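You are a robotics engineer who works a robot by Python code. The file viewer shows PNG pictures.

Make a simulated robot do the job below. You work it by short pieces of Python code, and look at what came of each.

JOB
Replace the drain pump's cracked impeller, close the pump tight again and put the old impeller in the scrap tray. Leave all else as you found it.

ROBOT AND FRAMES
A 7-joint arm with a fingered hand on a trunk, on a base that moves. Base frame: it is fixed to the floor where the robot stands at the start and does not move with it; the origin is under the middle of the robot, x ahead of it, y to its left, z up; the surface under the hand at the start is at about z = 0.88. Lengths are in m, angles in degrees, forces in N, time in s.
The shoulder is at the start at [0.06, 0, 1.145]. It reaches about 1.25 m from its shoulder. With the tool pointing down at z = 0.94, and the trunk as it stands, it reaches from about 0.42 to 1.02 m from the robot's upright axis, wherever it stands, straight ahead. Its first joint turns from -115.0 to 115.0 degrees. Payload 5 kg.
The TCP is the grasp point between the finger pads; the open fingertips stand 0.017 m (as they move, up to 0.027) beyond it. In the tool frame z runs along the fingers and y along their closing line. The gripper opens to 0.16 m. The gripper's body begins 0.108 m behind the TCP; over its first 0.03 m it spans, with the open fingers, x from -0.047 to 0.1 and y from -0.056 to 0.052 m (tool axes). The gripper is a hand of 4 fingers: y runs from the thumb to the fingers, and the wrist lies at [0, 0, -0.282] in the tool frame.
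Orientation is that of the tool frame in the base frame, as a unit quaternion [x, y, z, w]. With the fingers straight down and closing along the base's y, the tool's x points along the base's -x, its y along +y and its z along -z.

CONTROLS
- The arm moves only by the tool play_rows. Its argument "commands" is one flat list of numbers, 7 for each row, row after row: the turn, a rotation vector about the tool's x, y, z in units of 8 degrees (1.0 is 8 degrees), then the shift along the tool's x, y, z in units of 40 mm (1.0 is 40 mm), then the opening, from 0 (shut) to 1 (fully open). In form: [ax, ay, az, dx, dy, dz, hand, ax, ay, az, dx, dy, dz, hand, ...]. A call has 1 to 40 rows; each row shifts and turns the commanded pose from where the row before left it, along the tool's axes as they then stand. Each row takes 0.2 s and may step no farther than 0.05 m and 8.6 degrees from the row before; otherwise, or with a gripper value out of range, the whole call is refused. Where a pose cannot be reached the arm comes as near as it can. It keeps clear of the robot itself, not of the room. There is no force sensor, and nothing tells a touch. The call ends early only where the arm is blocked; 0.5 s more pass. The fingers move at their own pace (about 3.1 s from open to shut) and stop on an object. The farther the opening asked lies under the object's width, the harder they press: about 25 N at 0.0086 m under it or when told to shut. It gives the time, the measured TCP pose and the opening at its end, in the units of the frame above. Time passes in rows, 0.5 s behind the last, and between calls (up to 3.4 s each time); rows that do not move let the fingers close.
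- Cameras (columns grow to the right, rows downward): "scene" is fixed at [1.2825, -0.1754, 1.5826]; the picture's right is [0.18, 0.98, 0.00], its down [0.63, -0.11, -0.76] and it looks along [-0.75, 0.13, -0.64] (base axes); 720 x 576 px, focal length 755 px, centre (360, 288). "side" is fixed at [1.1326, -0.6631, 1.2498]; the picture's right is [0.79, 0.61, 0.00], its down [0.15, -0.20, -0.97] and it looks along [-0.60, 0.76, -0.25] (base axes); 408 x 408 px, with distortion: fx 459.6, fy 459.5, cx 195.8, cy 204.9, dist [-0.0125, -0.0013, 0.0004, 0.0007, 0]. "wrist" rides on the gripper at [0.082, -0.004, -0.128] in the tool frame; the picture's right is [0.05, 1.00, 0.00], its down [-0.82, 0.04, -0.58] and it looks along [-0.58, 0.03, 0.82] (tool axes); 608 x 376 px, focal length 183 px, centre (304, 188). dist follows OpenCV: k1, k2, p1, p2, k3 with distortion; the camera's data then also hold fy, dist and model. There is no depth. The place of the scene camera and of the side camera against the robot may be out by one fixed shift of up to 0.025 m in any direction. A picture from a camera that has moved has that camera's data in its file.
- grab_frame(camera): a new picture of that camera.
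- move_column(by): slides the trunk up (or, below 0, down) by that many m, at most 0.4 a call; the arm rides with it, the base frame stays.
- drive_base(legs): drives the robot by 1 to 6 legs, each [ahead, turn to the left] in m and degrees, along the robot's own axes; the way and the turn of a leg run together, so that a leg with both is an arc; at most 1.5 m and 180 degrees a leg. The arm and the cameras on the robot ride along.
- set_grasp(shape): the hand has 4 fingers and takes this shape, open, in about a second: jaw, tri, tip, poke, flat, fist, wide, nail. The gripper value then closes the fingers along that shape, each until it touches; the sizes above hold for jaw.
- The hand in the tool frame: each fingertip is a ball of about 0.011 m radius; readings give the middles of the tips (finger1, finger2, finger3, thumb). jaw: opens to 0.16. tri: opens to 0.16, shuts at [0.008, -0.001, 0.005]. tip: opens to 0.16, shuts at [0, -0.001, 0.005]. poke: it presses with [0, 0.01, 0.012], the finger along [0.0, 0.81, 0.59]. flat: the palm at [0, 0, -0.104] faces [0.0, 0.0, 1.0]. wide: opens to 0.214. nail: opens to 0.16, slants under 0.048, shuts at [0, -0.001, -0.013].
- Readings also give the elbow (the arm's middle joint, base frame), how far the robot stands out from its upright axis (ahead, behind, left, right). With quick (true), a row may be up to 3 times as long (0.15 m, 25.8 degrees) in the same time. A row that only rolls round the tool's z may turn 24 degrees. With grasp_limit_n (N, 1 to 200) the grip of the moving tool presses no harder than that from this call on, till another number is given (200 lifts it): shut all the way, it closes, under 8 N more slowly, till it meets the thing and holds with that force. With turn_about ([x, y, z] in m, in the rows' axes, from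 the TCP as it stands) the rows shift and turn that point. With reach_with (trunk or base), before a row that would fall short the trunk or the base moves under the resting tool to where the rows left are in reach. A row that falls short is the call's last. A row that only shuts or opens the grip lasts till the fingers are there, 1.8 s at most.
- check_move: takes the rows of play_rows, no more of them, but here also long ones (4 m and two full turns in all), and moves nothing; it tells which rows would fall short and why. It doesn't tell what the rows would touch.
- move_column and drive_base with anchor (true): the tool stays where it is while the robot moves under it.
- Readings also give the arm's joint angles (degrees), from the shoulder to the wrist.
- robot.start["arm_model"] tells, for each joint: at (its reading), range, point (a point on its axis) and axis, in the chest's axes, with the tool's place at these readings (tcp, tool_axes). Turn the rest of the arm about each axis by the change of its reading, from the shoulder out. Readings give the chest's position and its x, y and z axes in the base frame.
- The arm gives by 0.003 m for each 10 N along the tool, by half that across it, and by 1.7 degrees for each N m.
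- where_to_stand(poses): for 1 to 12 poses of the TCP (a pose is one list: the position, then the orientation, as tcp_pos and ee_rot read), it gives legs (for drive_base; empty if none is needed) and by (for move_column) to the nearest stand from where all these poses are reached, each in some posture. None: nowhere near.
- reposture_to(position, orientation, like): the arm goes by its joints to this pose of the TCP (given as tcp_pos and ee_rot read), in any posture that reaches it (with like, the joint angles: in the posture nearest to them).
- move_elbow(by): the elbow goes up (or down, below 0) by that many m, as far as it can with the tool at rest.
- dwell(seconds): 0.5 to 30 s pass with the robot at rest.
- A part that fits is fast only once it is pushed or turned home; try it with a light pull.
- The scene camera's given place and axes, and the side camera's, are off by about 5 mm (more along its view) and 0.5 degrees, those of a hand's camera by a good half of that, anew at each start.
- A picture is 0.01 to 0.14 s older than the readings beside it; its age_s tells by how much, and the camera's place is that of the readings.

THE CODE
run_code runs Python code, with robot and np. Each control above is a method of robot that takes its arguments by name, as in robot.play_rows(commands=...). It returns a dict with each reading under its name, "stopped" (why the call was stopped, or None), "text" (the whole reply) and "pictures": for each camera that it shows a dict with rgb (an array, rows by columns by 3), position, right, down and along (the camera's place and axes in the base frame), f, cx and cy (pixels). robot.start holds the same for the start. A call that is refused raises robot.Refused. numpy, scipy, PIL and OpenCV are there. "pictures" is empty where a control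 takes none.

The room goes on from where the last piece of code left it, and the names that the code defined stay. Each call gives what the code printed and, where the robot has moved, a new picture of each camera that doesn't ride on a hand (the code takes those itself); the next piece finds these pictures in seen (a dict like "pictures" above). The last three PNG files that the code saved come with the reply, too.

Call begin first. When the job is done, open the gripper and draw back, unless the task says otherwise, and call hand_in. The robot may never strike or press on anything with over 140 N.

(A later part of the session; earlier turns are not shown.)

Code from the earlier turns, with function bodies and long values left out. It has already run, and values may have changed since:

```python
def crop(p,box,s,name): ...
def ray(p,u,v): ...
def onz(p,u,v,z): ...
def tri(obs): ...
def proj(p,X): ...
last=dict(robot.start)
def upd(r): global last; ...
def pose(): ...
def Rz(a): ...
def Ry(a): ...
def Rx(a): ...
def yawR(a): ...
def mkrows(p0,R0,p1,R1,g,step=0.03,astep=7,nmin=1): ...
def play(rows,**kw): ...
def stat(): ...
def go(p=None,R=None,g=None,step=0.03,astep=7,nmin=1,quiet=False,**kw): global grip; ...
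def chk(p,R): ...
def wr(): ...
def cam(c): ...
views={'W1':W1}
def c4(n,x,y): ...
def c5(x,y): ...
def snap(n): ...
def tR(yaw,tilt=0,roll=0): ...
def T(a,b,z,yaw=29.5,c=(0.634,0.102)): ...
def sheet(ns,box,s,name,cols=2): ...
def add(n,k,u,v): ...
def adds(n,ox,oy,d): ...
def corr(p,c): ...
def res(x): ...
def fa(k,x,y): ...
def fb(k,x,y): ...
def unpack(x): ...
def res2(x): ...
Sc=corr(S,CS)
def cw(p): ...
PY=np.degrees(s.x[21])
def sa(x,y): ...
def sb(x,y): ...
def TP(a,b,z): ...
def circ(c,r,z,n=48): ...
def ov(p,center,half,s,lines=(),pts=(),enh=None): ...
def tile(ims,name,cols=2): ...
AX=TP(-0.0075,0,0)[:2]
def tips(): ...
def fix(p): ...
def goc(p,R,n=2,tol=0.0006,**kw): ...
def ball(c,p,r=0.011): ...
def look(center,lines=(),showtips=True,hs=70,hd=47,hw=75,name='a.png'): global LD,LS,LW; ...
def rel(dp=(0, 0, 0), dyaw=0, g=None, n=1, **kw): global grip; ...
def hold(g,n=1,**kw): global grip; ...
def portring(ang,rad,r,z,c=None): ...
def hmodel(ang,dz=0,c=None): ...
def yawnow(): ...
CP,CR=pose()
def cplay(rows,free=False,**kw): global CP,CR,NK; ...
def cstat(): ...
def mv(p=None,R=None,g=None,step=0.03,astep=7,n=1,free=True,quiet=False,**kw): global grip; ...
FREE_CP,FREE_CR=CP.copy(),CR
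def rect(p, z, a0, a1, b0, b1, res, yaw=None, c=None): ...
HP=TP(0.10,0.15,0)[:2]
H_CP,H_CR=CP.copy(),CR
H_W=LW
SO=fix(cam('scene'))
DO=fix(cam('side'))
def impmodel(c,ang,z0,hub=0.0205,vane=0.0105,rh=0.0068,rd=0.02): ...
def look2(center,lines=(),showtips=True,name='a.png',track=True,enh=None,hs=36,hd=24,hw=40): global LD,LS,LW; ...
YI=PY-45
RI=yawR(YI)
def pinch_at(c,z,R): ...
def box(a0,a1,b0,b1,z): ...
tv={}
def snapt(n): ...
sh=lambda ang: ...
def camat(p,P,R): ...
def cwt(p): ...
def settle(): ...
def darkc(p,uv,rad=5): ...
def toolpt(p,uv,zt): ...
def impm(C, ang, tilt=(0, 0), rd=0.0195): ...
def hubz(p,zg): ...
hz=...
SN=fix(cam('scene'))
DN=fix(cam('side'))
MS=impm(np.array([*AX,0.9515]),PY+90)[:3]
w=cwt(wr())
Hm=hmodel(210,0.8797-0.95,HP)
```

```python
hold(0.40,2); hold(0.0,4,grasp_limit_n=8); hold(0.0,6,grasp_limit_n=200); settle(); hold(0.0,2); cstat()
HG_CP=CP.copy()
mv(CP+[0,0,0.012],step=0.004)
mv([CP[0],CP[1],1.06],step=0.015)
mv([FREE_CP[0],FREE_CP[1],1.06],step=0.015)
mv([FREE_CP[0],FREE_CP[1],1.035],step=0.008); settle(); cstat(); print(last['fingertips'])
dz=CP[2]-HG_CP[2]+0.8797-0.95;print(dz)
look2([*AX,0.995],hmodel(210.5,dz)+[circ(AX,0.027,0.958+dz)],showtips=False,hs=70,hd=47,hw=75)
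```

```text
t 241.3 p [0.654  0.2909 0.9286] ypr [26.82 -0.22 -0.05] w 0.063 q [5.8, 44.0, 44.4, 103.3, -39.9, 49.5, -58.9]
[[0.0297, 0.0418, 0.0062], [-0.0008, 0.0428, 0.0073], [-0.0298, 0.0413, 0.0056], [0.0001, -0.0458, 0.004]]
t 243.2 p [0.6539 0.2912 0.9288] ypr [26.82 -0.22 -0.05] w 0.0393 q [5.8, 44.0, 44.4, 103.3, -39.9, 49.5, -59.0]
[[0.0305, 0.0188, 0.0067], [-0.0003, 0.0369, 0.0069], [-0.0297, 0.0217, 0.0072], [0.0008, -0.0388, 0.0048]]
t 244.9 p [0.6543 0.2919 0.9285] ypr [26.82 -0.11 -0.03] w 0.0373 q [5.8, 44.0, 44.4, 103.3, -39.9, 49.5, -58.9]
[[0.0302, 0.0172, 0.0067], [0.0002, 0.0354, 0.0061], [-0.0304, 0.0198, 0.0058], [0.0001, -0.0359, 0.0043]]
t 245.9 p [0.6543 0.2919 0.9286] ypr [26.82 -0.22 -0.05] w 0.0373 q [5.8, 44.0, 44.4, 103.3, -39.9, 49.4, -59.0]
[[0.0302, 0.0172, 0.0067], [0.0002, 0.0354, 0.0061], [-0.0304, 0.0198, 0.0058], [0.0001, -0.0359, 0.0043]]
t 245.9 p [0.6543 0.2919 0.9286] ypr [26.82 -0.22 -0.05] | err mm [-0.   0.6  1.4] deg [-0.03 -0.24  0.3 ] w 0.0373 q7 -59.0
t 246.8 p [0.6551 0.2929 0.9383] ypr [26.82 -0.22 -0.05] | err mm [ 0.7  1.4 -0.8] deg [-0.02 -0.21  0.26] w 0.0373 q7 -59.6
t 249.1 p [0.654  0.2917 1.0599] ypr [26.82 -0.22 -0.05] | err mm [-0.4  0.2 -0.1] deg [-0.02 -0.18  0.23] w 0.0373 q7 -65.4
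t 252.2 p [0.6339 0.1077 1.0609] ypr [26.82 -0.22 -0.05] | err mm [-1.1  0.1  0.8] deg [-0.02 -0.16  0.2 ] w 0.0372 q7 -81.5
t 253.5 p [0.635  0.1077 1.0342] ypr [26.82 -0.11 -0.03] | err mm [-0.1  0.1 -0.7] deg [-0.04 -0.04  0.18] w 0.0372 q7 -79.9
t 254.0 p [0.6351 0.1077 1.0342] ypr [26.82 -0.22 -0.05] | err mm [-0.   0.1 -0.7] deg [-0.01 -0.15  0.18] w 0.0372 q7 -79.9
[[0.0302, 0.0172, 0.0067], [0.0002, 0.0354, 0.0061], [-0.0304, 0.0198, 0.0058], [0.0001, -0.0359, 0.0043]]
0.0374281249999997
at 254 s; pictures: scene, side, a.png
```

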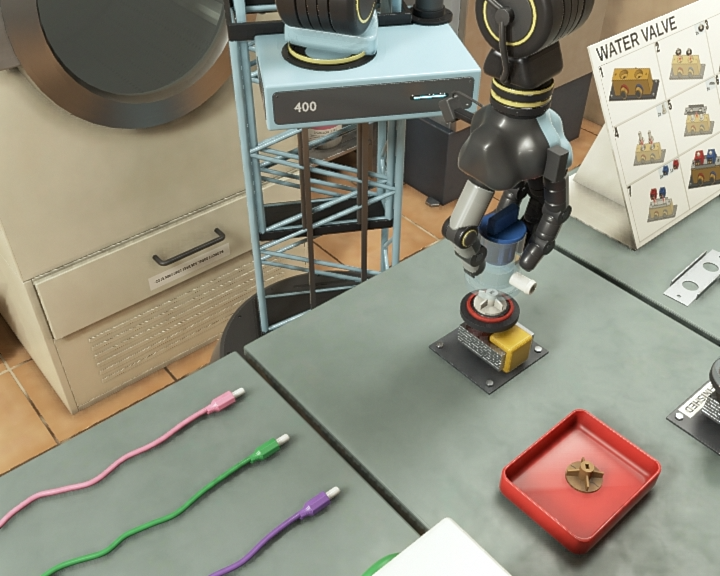

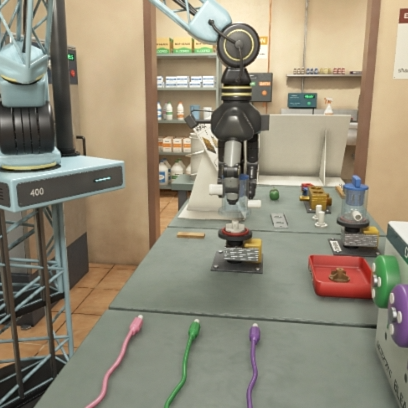

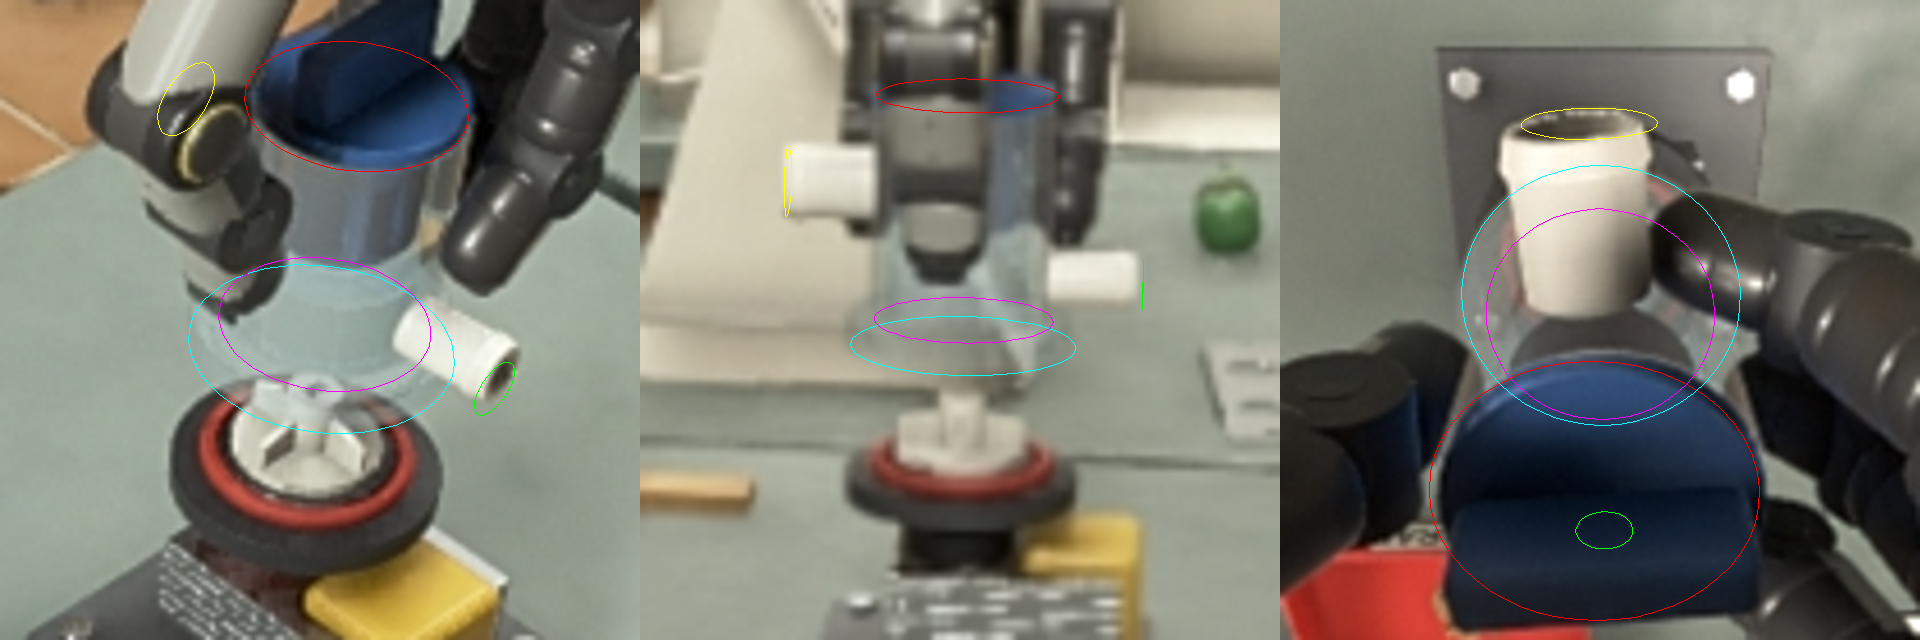

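```python
RH=Rz(-2.3)*CR
mv([CP[0],CP[1],1.008],RH,step=0.004); settle(); cstat()
dz=CP[2]-HG_CP[2]+0.8797-0.95;print(dz)
look2([*AX,0.985],hmodel(210,dz),showtips=False,hs=70,hd=47,hw=75)
for i in range(9):
    mv(CP-[0,0,0.0015],n=2,free=False)
    if pose()[0][2]-CP[2]>0.003: break
print(CP)
look2([*AX,0.985],hmodel(210,0.002),showtips=False,hs=70,hd=47,hw=75,name='b.png',track=False)
```

```text
t 255.8 p [0.6336 0.1083 1.0074] ypr [24.35 -0.09 -0.14] | err mm [-1.3  0.6 -0.5] deg [-0.13 -0.06  0.  ] w 0.0372 q7 -75.6
t 256.3 p [0.6334 0.1084 1.0075] ypr [24.35 -0.09 -0.14] | err mm [-1.5  0.7 -0.4] deg [-0.13 -0.06  0.  ] w 0.0372 q7 -75.6
0.010453125000000396
t 257.0 p [0.6347 0.1073 1.0066] ypr [24.35 -0.09 -0.14] | err mm [-0.2 -0.4  0.2] deg [-0.13 -0.06  0.  ] w 0.0372 q7 -75.5
t 257.8 p [0.6349 0.1083 1.0056] ypr [24.35 -0.09 -0.14] | err mm [-0.   0.6  0.7] deg [-0.13 -0.06  0.  ] w 0.0372 q7 -75.4
t 258.5 p [0.6335 0.1078 1.0053] ypr [24.35 -0.09 -0.14] | err mm [-1.4  0.1  1.9] deg [-0.13 -0.06  0.  ] w 0.0372 q7 -75.3
t 259.2 p [0.6344 0.1081 1.0014] ypr [24.35 -0.09 -0.14] | err mm [-0.5  0.4 -0.5] deg [-0.13 -0.06  0.  ] w 0.0372 q7 -75.2
t 259.9 p [0.6341 0.1083 1.0014] ypr [24.35 -0.09 -0.14] | err mm [-0.8  0.6  1. ] deg [-0.13 -0.06  0.  ] w 0.0372 q7 -75.2
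t 260.5 p [0.6344 0.108  0.9991] ypr [24.35 -0.09 -0.14] | err mm [-0.5  0.3  0.2] deg [-0.13 -0.06  0.  ] w 0.0368 q7 -75.1
t 261.4 p [0.6356 0.107  0.9977] ypr [24.35 -0.11 -0.02] | err mm [ 0.7 -0.7  0.3] deg [-0.02 -0.03  0.  ] w 0.0368 q7 -75.0
t 262.0 p [0.6356 0.107  0.9974] ypr [24.35 -0.11 -0.02] | err mm [ 0.7 -0.7  1.5] deg [-0.02 -0.03  0.  ] w 0.0371 q7 -75.0
t 262.5 p [0.6357 0.107  0.9973] ypr [24.35 -0.09 -0.14] | err mm [ 0.8 -0.7  2.9] deg [-0.13 -0.06  0.  ] w 0.0371 q7 -74.9
[0.6349 0.1077 0.9944]
at 263 s; pictures: scene, side, a.png, b.png
```

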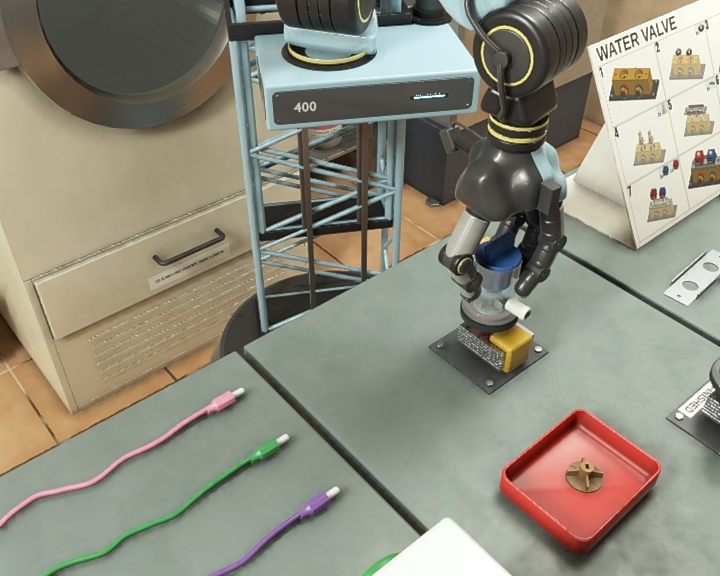

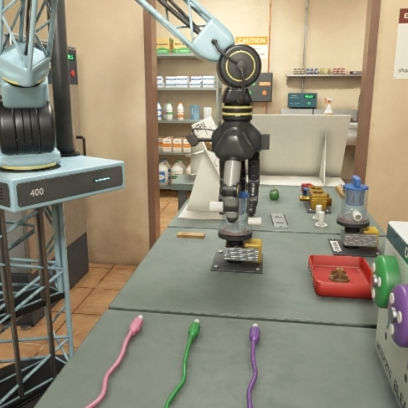

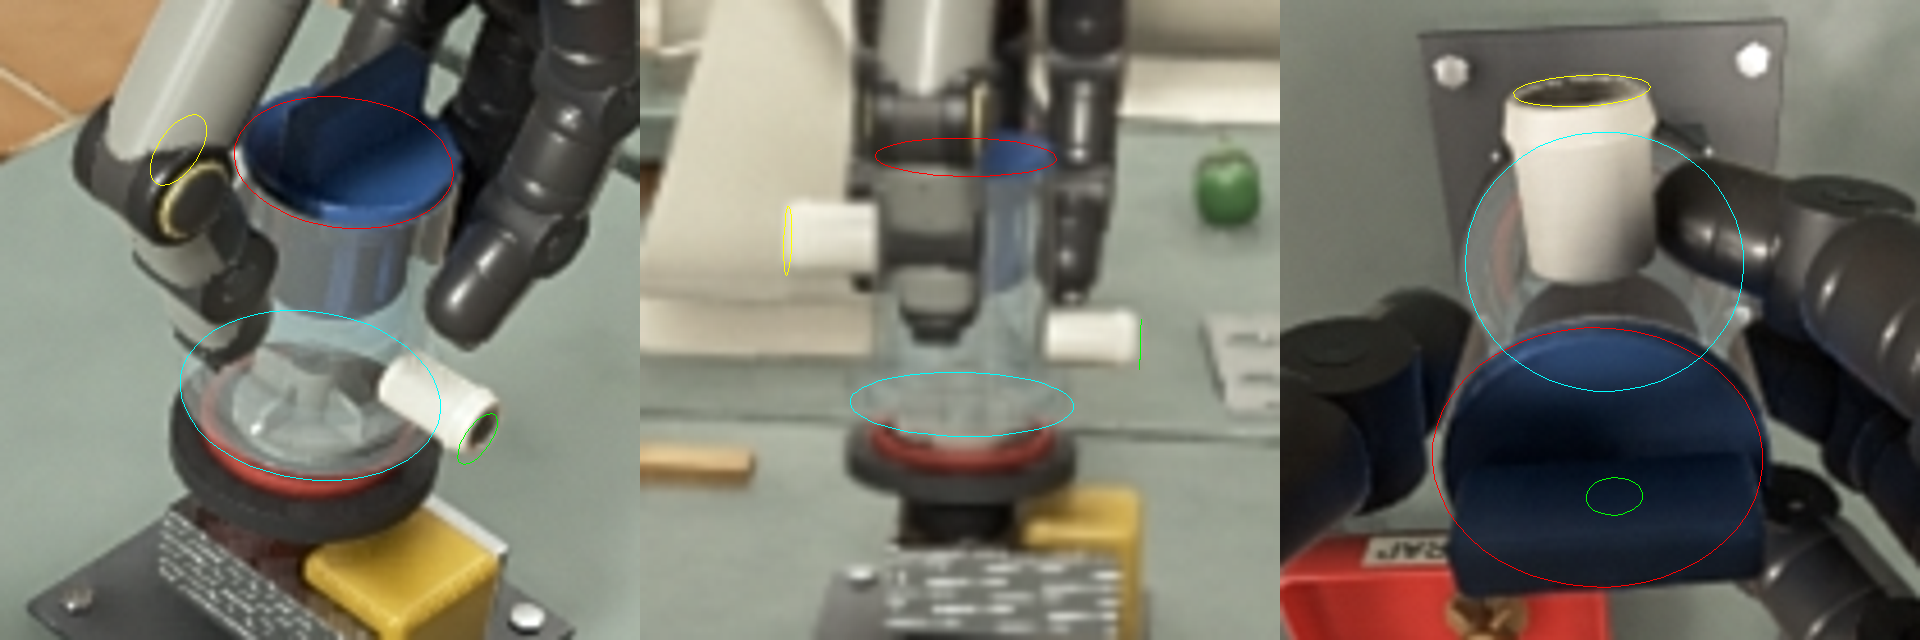

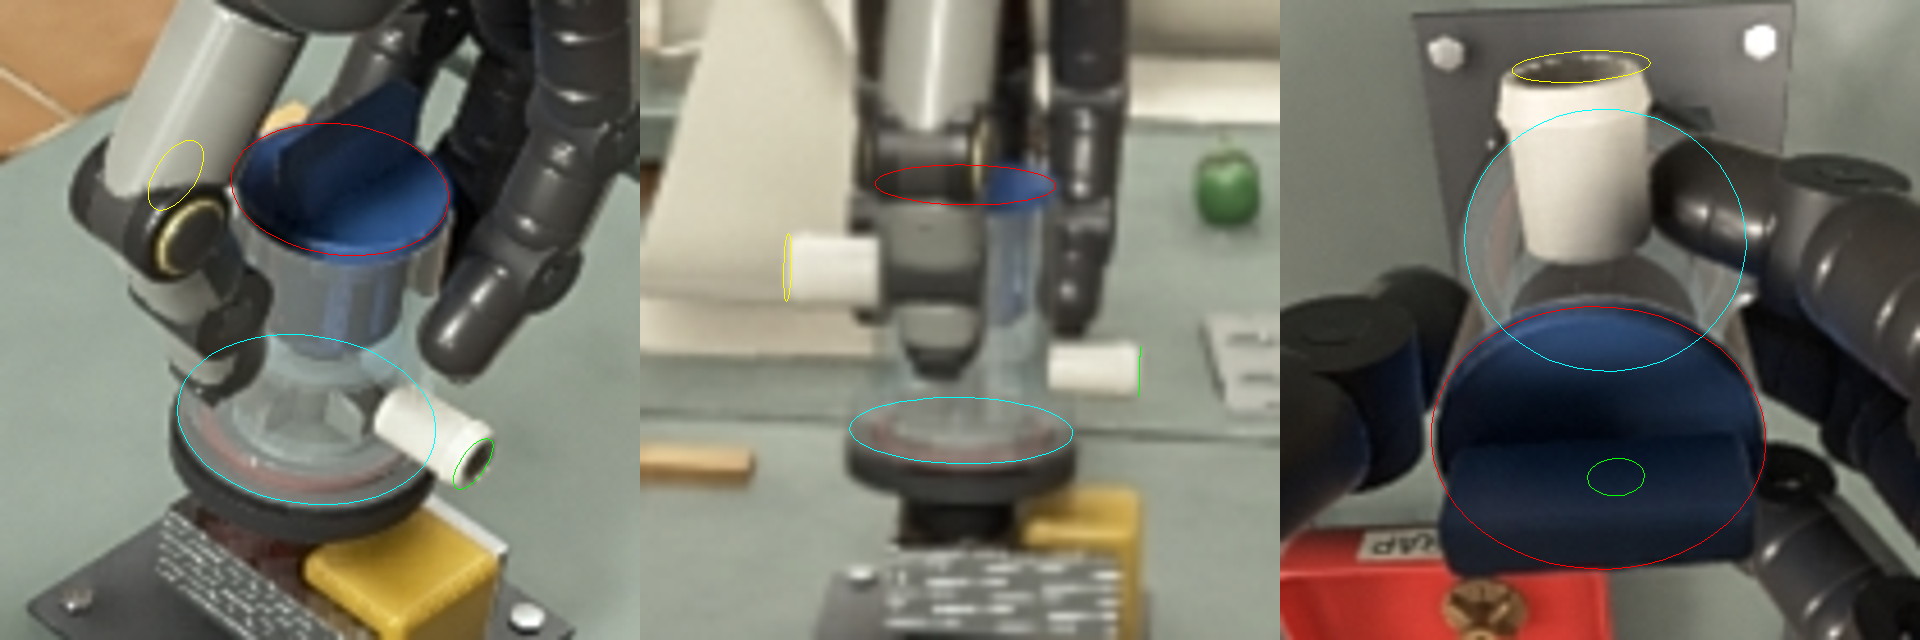

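```python
def inlet_u(w):
    g=w['rgb'][112:128,270:335].astype(float).min(2).mean(0); m=g>(g.max()+np.median(g[:6]))/2
    return round(270+np.nonzero(m)[0].mean(),1)
print(chk(CP,Rz(-170)*CR))
ims=[]
for i in range(6):
    mv(CP-[0,0,0.00017],Rz(-15)*CR,astep=2.5,free=False)
    w=wr(); ims.append(ov(w,(304,130),(75,90),3))
tile(ims,'a.png',3)
look2([*AX,0.985],hmodel(yawnow()+185.6,0.001),showtips=False,hs=70,hd=47,hw=75,name='b.png',track=False)
```

```text
every row is in reach
fingertips at the last pose, as now bent (base frame): [[0.668, 0.111, 0.987], [0.653, 0.079, 0.987], [0.619, 0.076, 0.987], [0.614, 0.138, 0.989]]
t 264.0 p [0.6355 0.1065 0.9975] ypr [ 9.29 -0.12  0.1 ] | err mm [ 0.6 -1.2  3.2] deg [ 0.1  -0.02 -0.06] w 0.0371 q7 -62.7
t 265.5 p [0.6354 0.1066 0.9974] ypr [-5.73 -0.11  0.12] | err mm [ 0.5 -1.1  3.3] deg [ 0.11 -0.03 -0.08] w 0.0371 q7 -50.2
t 266.9 p [0.6354 0.1067 0.9971] ypr [-20.73   0.15   0.2 ] | err mm [ 0.5 -1.   3.2] deg [ 0.27  0.16 -0.08] w 0.0372 q7 -37.7
t 268.4 p [0.634  0.1067 0.9971] ypr [-35.75   0.21   0.29] | err mm [-0.9 -1.   3.4] deg [ 0.41  0.08 -0.09] w 0.0372 q7 -25.2
t 269.8 p [0.6338 0.1067 0.9969] ypr [-50.67  -0.01   0.51] | err mm [-1.1 -1.   3.3] deg [ 0.38 -0.34 -0.02] w 0.0372 q7 -12.2
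t 271.5 p [0.6336 0.1068 0.9968] ypr [-65.92   0.15   0.45] | err mm [-1.3 -0.9  3.4] deg [ 0.4  -0.3  -0.26] w 0.0362 q7 0.8
at 271 s; pictures: scene, side, a.png, b.png
```

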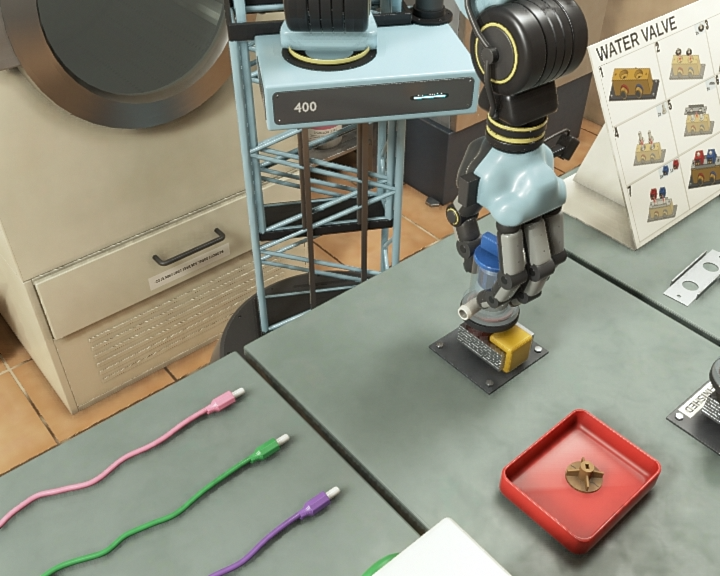

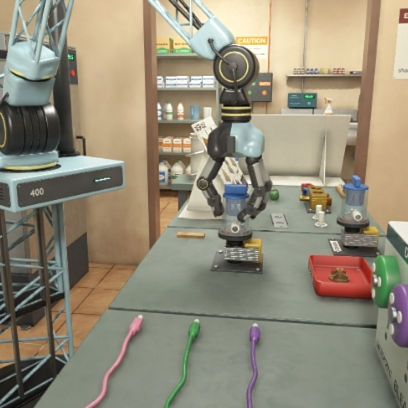

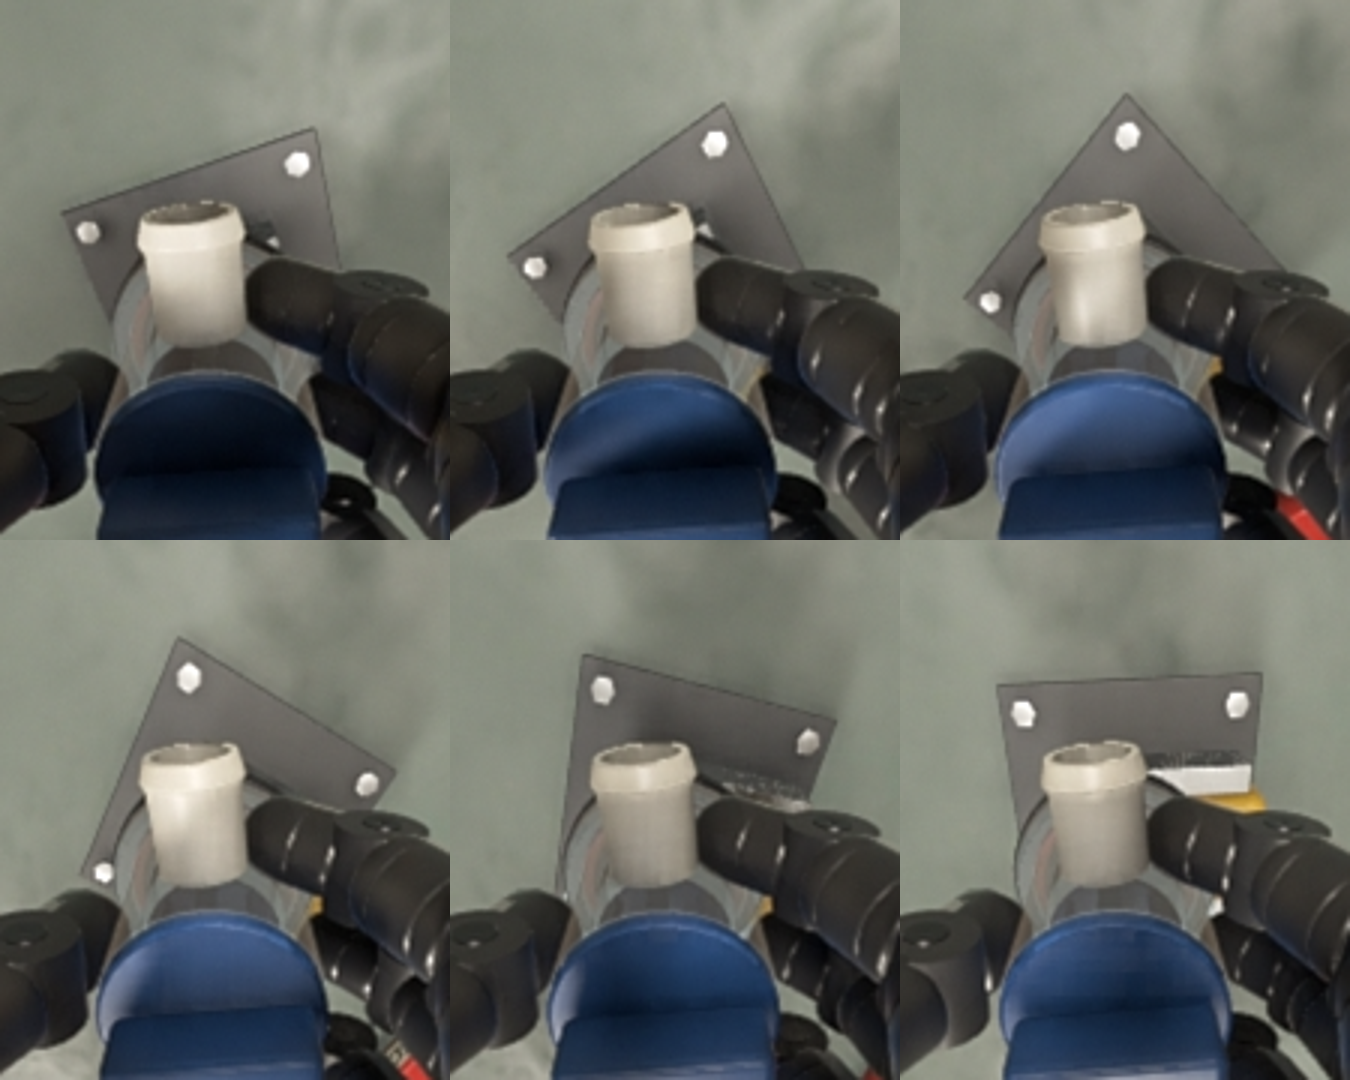

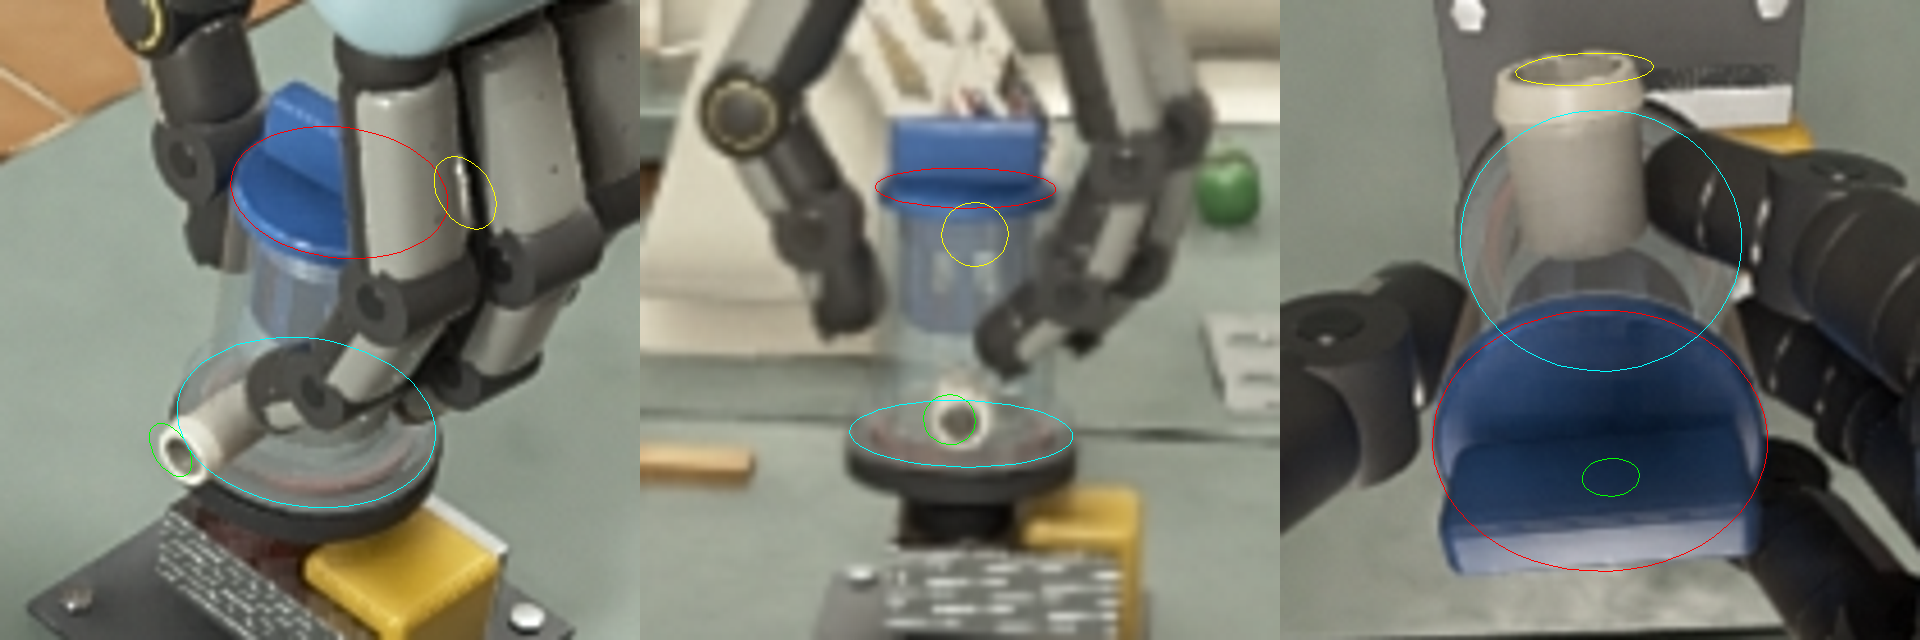

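```python
for i in range(3):
    mv(CP-[0,0,0.00017],Rz(-15)*CR,astep=2.5,free=False)
z0=CP[2]
mv(CP+[0,0,0.0065],n=3,free=False); settle(); cstat()
mv(CP-[0,0,0.0035],n=2,free=False)
hold(0.4,2); hold(0.9,2)
mv([*AX,0.9975],yawR(-50)); mv([*AX,0.9975],yawR(20)); mv([*AX,0.9975],yawR(82)); settle()
look2([*AX,0.985],hmodel(77,0.0005),showtips=False,hs=70,hd=47,hw=75,name='b.png')
```

```text
t 272.9 p [0.6337 0.1071 0.9966] ypr [-80.51   0.21   0.42] | err mm [-1.2 -0.6  3.4] deg [ 0.36 -0.36  0.15] w 0.0367 q7 13.8
t 274.4 p [0.6355 0.109  0.997 ] ypr [-95.59   0.1    0.4 ] | err mm [0.6 1.3 3.9] deg [ 0.15 -0.41  0.06] w 0.0363 q7 27.2
t 275.9 p [0.6356 0.1092 0.9968] ypr [-110.78    0.15    0.38] | err mm [0.7 1.5 3.9] deg [ 0.09 -0.44 -0.12] w 0.0365 q7 40.4
t 276.6 p [0.6354 0.1093 0.9975] ypr [-110.78   -0.04    0.25] | err mm [ 0.5  1.6 -1.9] deg [-0.04 -0.25 -0.12] w 0.0362 q7 40.4
t 277.1 p [0.6354 0.1093 0.9975] ypr [-110.78   -0.04    0.25] | err mm [ 0.5  1.6 -1.9] deg [-0.04 -0.25 -0.12] w 0.0362 q7 40.4
t 277.7 p [0.6354 0.1093 0.9972] ypr [-110.78    0.06    0.32] | err mm [0.5 1.6 1.3] deg [ 0.03 -0.34 -0.12] w 0.0361 q7 40.5
t 279.6 p [0.6327 0.108  0.9993] ypr [-110.87   -0.04    0.25] w 0.0652 q [3.1, 24.0, 16.8, 113.6, -9.9, 43.6, 40.3]
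[[0.03, 0.0425, 0.0075], [-0.0002, 0.0443, 0.0064], [-0.0304, 0.0409, 0.0051], [-0.0001, -0.0449, 0.0039]]
t 281.6 p [0.6327 0.108  0.9994] ypr [-110.87   -0.04    0.25] w 0.1436 q [3.1, 24.0, 16.8, 113.6, -9.9, 43.6, 40.3]
[[0.0304, 0.0825, 0.0062], [0.0004, 0.0835, 0.0064], [-0.0299, 0.0828, 0.0061], [-0.0005, -0.0849, 0.003]]
t 283.9 p [0.634  0.1079 1.0013] ypr [-50.06   0.26  -0.25] | err mm [-0.9  0.2  3.3] deg [ 0.04  0.32 -0.05] w 0.1436 q7 -12.8
t 286.5 p [0.6336 0.1078 1.0017] ypr [19.7  0.   0. ] | err mm [-1.3  0.1  3.7] deg [ 0.    0.   -0.26] w 0.1436 q7 -71.9
t 288.8 p [0.6343 0.1081 0.9999] ypr [81.97 -0.32  0.02] | err mm [-0.7  0.4  2.1] deg [ 0.28 -0.02 -0.02] w 0.1436 q7 -124.2
at 289 s; pictures: scene, side, b.png
```

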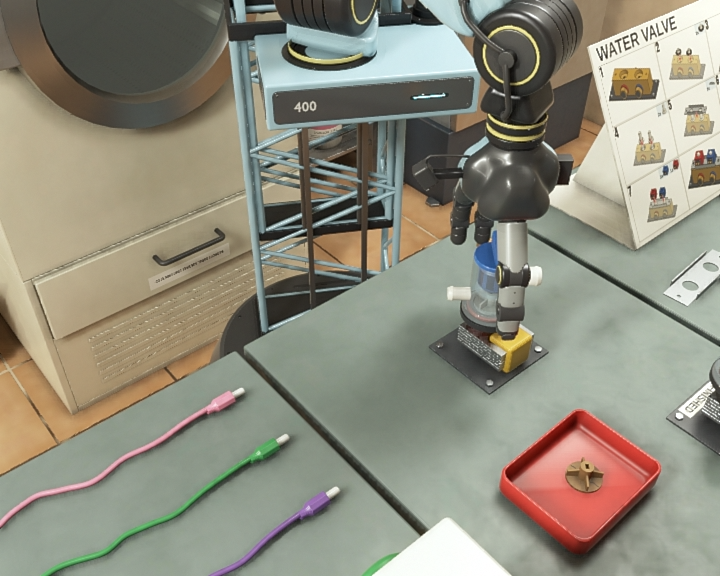

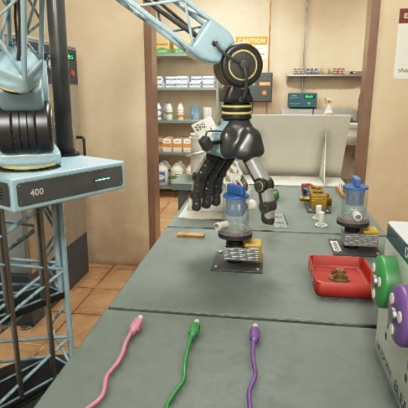

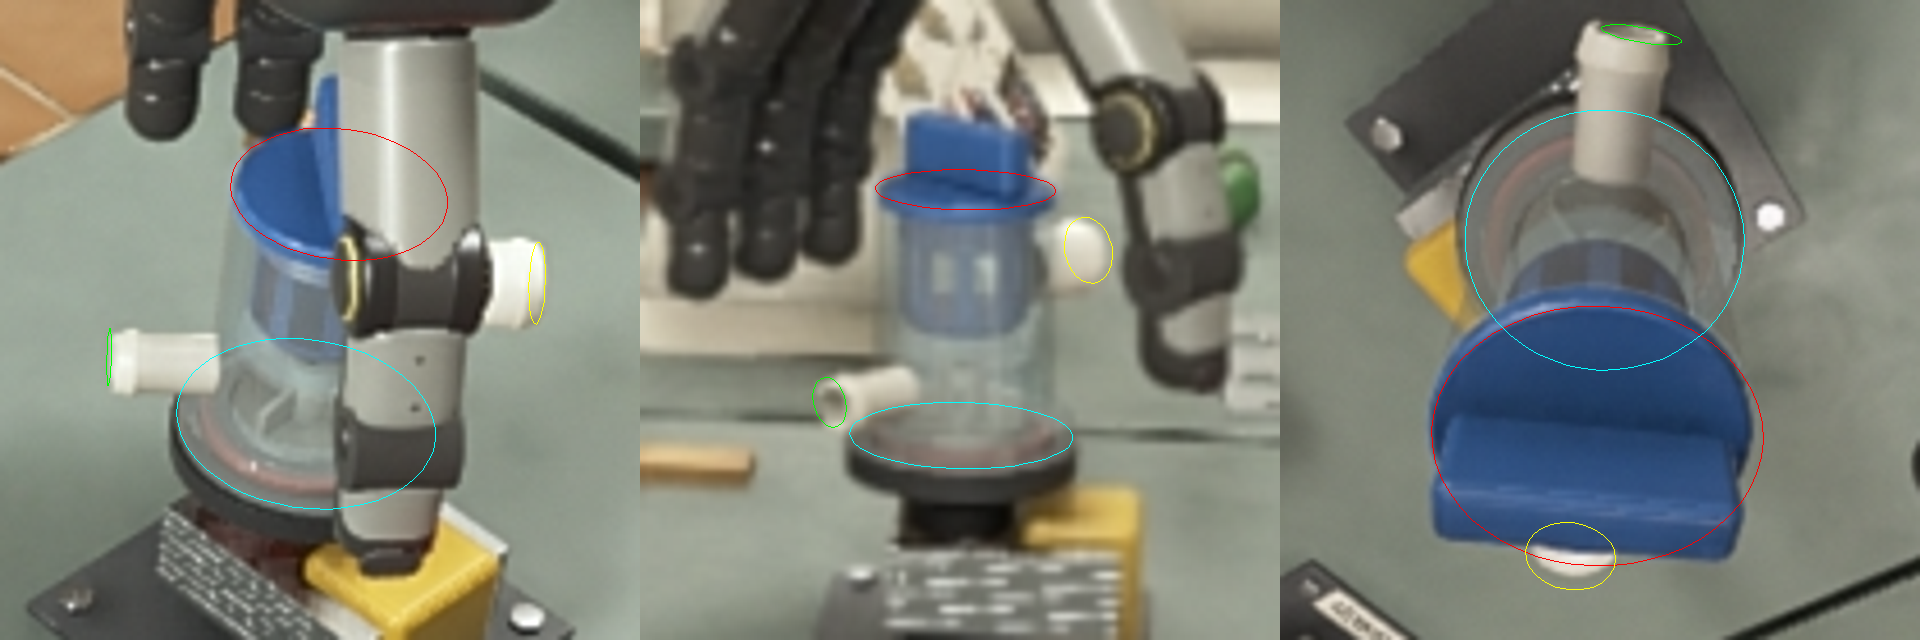

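```python
CP=CP+[-0.0007,0.0003,0.0022]; NK=3
mv([*AX,0.9985],yawR(82.5)); 
hold(0.42); hold(0.0,3); settle(); hold(0.0,2); cstat()
def whitec(p,X,rad=13):
    uv=proj(p,X);g=p['rgb'].astype(float).min(2)
    ys,xs=np.mgrid[int(uv[1])-rad:int(uv[1])+rad+1,int(uv[0])-rad:int(uv[0])+rad+1]
    w=np.clip(g[ys,xs]-170,0,30);return np.array([((xs+.5)*w).sum()/w.sum(),((ys+.5)*w).sum()/w.sum()])
mv(CP-[0,0,0.002],free=False)
ims=[];ims2=[]
for d in (15,15,8,5,5):
    mv(CP-[0,0,0.000011*d],Rz(-d)*CR,astep=2,free=False); print(last['fingertips'])
    w=wr(); ims.append(ov(w,(304,130),(65,80),2.9))
    s_=fix(cam('scene')); ims2.append(ov(s_,[*AX,0.985],58,3.25,hmodel(yawnow()-5.5)[1:3]))
tile(ims+ims2,'a.png',5)
```

```text
t 289.8 p [0.6343 0.1069 0.9989] ypr [82.46 -0.24  0.1 ] | err mm [-0.6 -0.6  0.3] deg [ 0.19  0.05 -0.03] w 0.1436 q7 -124.5
t 292.1 p [0.6343 0.107  0.9989] ypr [82.46 -0.24  0.1 ] w 0.0677 q [36.9, 39.3, 62.7, 113.5, -43.2, 54.7, -124.4]
[[0.0304, 0.0445, 0.0061], [-0.0004, 0.0441, 0.006], [-0.0306, 0.0437, 0.0062], [-0.0001, -0.0467, 0.0035]]
t 293.8 p [0.6347 0.107  0.9989] ypr [82.46 -0.24  0.1 ] w 0.0453 q [36.8, 39.3, 62.7, 113.5, -43.2, 54.7, -124.4]
[[0.0302, 0.0242, 0.0064], [0.0, 0.0355, 0.0063], [-0.0296, 0.0226, 0.006], [-0.0003, -0.0415, 0.0048]]
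t 295.1 p [0.6352 0.1082 0.9975] ypr [82.38 -0.3   0.34] w 0.0385 q [36.8, 39.5, 62.7, 113.3, -43.1, 54.9, -124.6]
[[0.03, 0.0155, 0.0059], [0.0004, 0.0346, 0.0057], [-0.0302, 0.0171, 0.0056], [-0.0002, -0.037, 0.0043]]
t 295.1 p [0.6352 0.1082 0.9975] ypr [82.38 -0.3   0.34] | err mm [ 0.3  0.7 -1.1] deg [ 0.28  0.29 -0.11] w 0.0385 q7 -124.6
t 295.5 p [0.6352 0.1082 0.9973] ypr [82.38 -0.23  0.26] | err mm [0.3 0.7 0.7] deg [ 0.2   0.21 -0.11] w 0.0385 q7 -124.6
t 297.5 p [0.6351 0.1084 0.997 ] ypr [67.41 -0.25 -0.03] | err mm [0.2 0.9 0.6] deg [ 0.16 -0.13 -0.08] w 0.0388 q7 -111.9
[[0.03, 0.0155, 0.0059], [0.0004, 0.0346, 0.0057], [-0.0302, 0.0171, 0.0056], [-0.0002, -0.037, 0.0043]]
t 299.3 p [0.6351 0.1085 0.9974] ypr [52.57 -0.31  0.36] | err mm [0.2 1.  1.1] deg [0.4  0.12 0.08] w 0.0386 q7 -99.8
[[0.0299, 0.0159, 0.0049], [0.0004, 0.0346, 0.0057], [-0.0302, 0.0171, 0.0056], [-0.0002, -0.037, 0.0043]]
t 300.4 p [0.6352 0.1086 0.9974] ypr [44.67 -0.17  0.42] | err mm [0.3 1.1 1.2] deg [0.37 0.2  0.18] w 0.0386 q7 -93.2
[[0.0299, 0.0159, 0.0049], [0.0004, 0.0346, 0.0057], [-0.0302, 0.0171, 0.0056], [-0.0002, -0.037, 0.0043]]
t 301.2 p [0.6352 0.1087 0.9974] ypr [39.37  0.07  0.15] | err mm [0.3 1.2 1.3] deg [ 0.01  0.18 -0.12] w 0.0385 q7 -87.9
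[[0.0299, 0.0159, 0.0049], [0.0004, 0.0346, 0.0057], [-0.0302, 0.0171, 0.0056], [-0.0002, -0.037, 0.0043]]
t 302.0 p [0.6352 0.1088 0.9973] ypr [34.44 -0.03  0.11] | err mm [0.3 1.3 1.2] deg [ 0.06  0.07 -0.05] w 0.0385 q7 -83.8
[[0.0299, 0.0159, 0.0049], [0.0004, 0.0346, 0.0057], [-0.0302, 0.0171, 0.0056], [-0.0002, -0.037, 0.0043]]
at 302 s; pictures: scene, side, a.png
```

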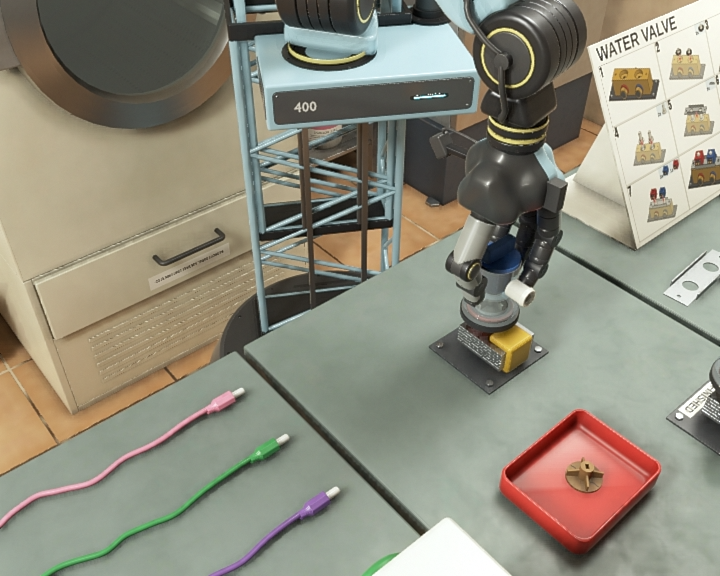

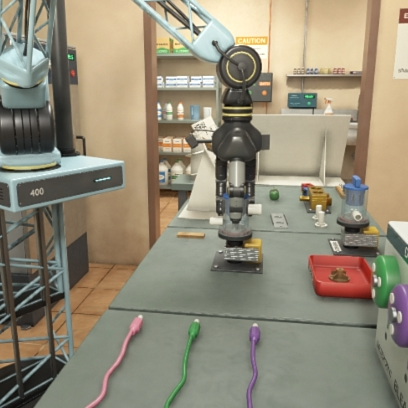

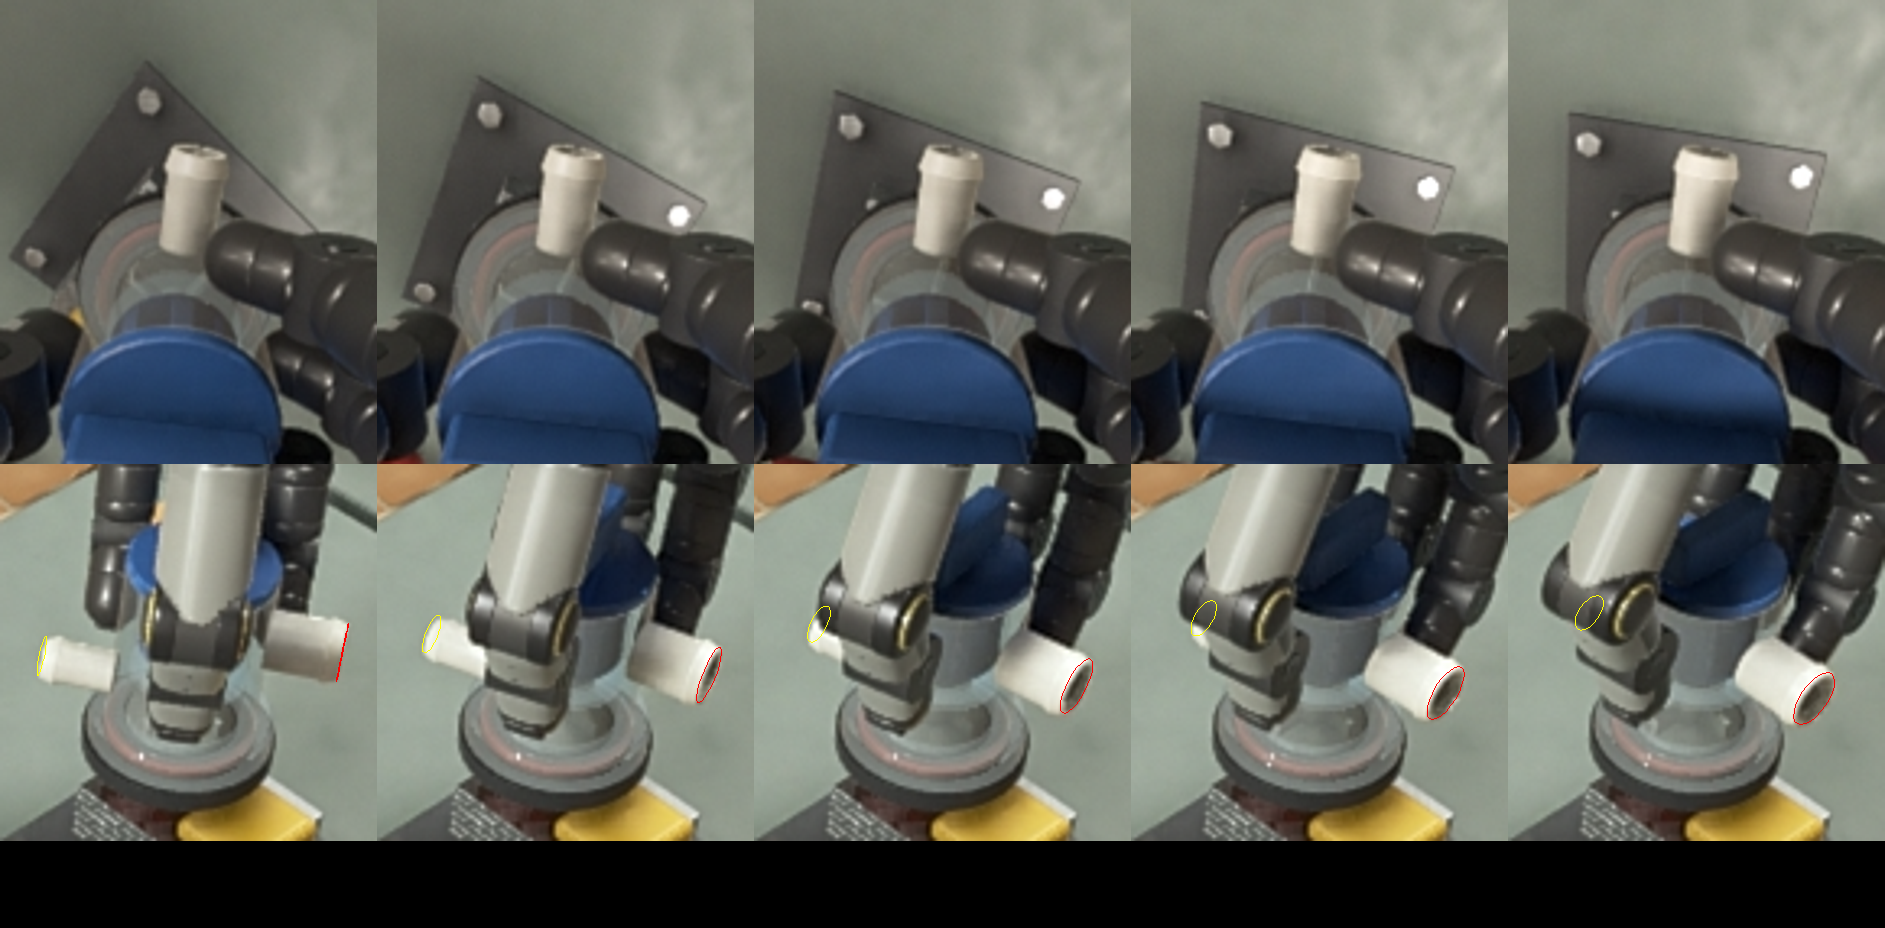

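```python
def hang(p,guess):
    # housing angle from the dark mouth of the inlet in the scene picture
    c=lambda a: np.array([*AX,0.9995])+Rz(a).apply([0.0535,0,0])
    uv=darkc(p,proj(p,c(guess)),rad=6)
    A=np.arange(guess-25,guess+25,0.1);e=[np.linalg.norm(proj(p,c(a))-uv) for a in A]
    return round(A[int(np.argmin(e))],1),round(min(e),2)
print('start',hang(Sc,29.6)); ha=hang(fix(cam('scene')),29);print(ha)
ims=[];ims2=[]
for i in range(5):
    mv(CP,Rz(-3)*CR,astep=1,free=False); print(last['fingertips'])
    w=wr(); ims.append(ov(w,(304,130),(65,80),2.9))
    s_=fix(cam('scene')); ims2.append(ov(s_,[*AX,0.985],58,3.25,hmodel(yawnow()-5.5)[1:3]))
    h2=hang(s_,ha[0]-1.5);print('housing',h2)
    stop=ha[0]-h2[0]<1.0; ha=h2
    if stop: break
tile(ims+ims2,'a.png',len(ims))
```

```text
start (np.float64(28.1), np.float64(0.19))
(np.float64(27.7), np.float64(0.23))
t 302.8 p [0.6352 0.1087 0.9972] ypr [31.58 -0.2   0.3 ] | err mm [0.3 1.2 1.1] deg [0.31 0.02 0.09] w 0.0385 q7 -81.6
[[0.0299, 0.0159, 0.0049], [0.0004, 0.0346, 0.0057], [-0.0302, 0.0171, 0.0056], [-0.0002, -0.037, 0.0043]]
housing (np.float64(25.4), np.float64(0.28))
t 303.6 p [0.6353 0.1087 0.9972] ypr [28.49 -0.34  0.39] | err mm [0.4 1.2 1.1] deg [ 0.45 -0.07  0.  ] w 0.0382 q7 -79.1
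[[0.0299, 0.0159, 0.0049], [0.0004, 0.0346, 0.0057], [-0.0302, 0.0171, 0.0056], [-0.0002, -0.037, 0.0043]]
housing (np.float64(20.8), np.float64(0.23))
t 304.4 p [0.6353 0.1088 0.9971] ypr [25.18  0.06  0.25] | err mm [0.4 1.3 1. ] deg [ 0.15  0.21 -0.31] w 0.0384 q7 -76.3
[[0.0299, 0.0159, 0.0049], [0.0004, 0.0346, 0.0057], [-0.0302, 0.0171, 0.0056], [-0.0002, -0.037, 0.0043]]
housing (np.float64(17.8), np.float64(0.38))
t 305.1 p [0.6353 0.1087 0.997 ] ypr [22.73 -0.09  0.45] | err mm [0.4 1.2 0.9] deg [0.4  0.13 0.24] w 0.0384 q7 -74.3
[[0.0299, 0.0159, 0.0049], [0.0004, 0.0346, 0.0057], [-0.0302, 0.0171, 0.0056], [-0.0002, -0.037, 0.0043]]
housing (np.float64(15.2), np.float64(0.57))
t 305.9 p [0.6353 0.1088 0.997 ] ypr [19.58 -0.17  0.32] | err mm [0.4 1.3 0.9] deg [ 0.32 -0.01  0.09] w 0.0384 q7 -71.6
[[0.0299, 0.0159, 0.0049], [0.0004, 0.0346, 0.0057], [-0.0302, 0.0171, 0.0056], [-0.0002, -0.037, 0.0043]]
housing (np.float64(12.3), np.float64(0.83))
at 306 s; pictures: scene, side, a.png
```

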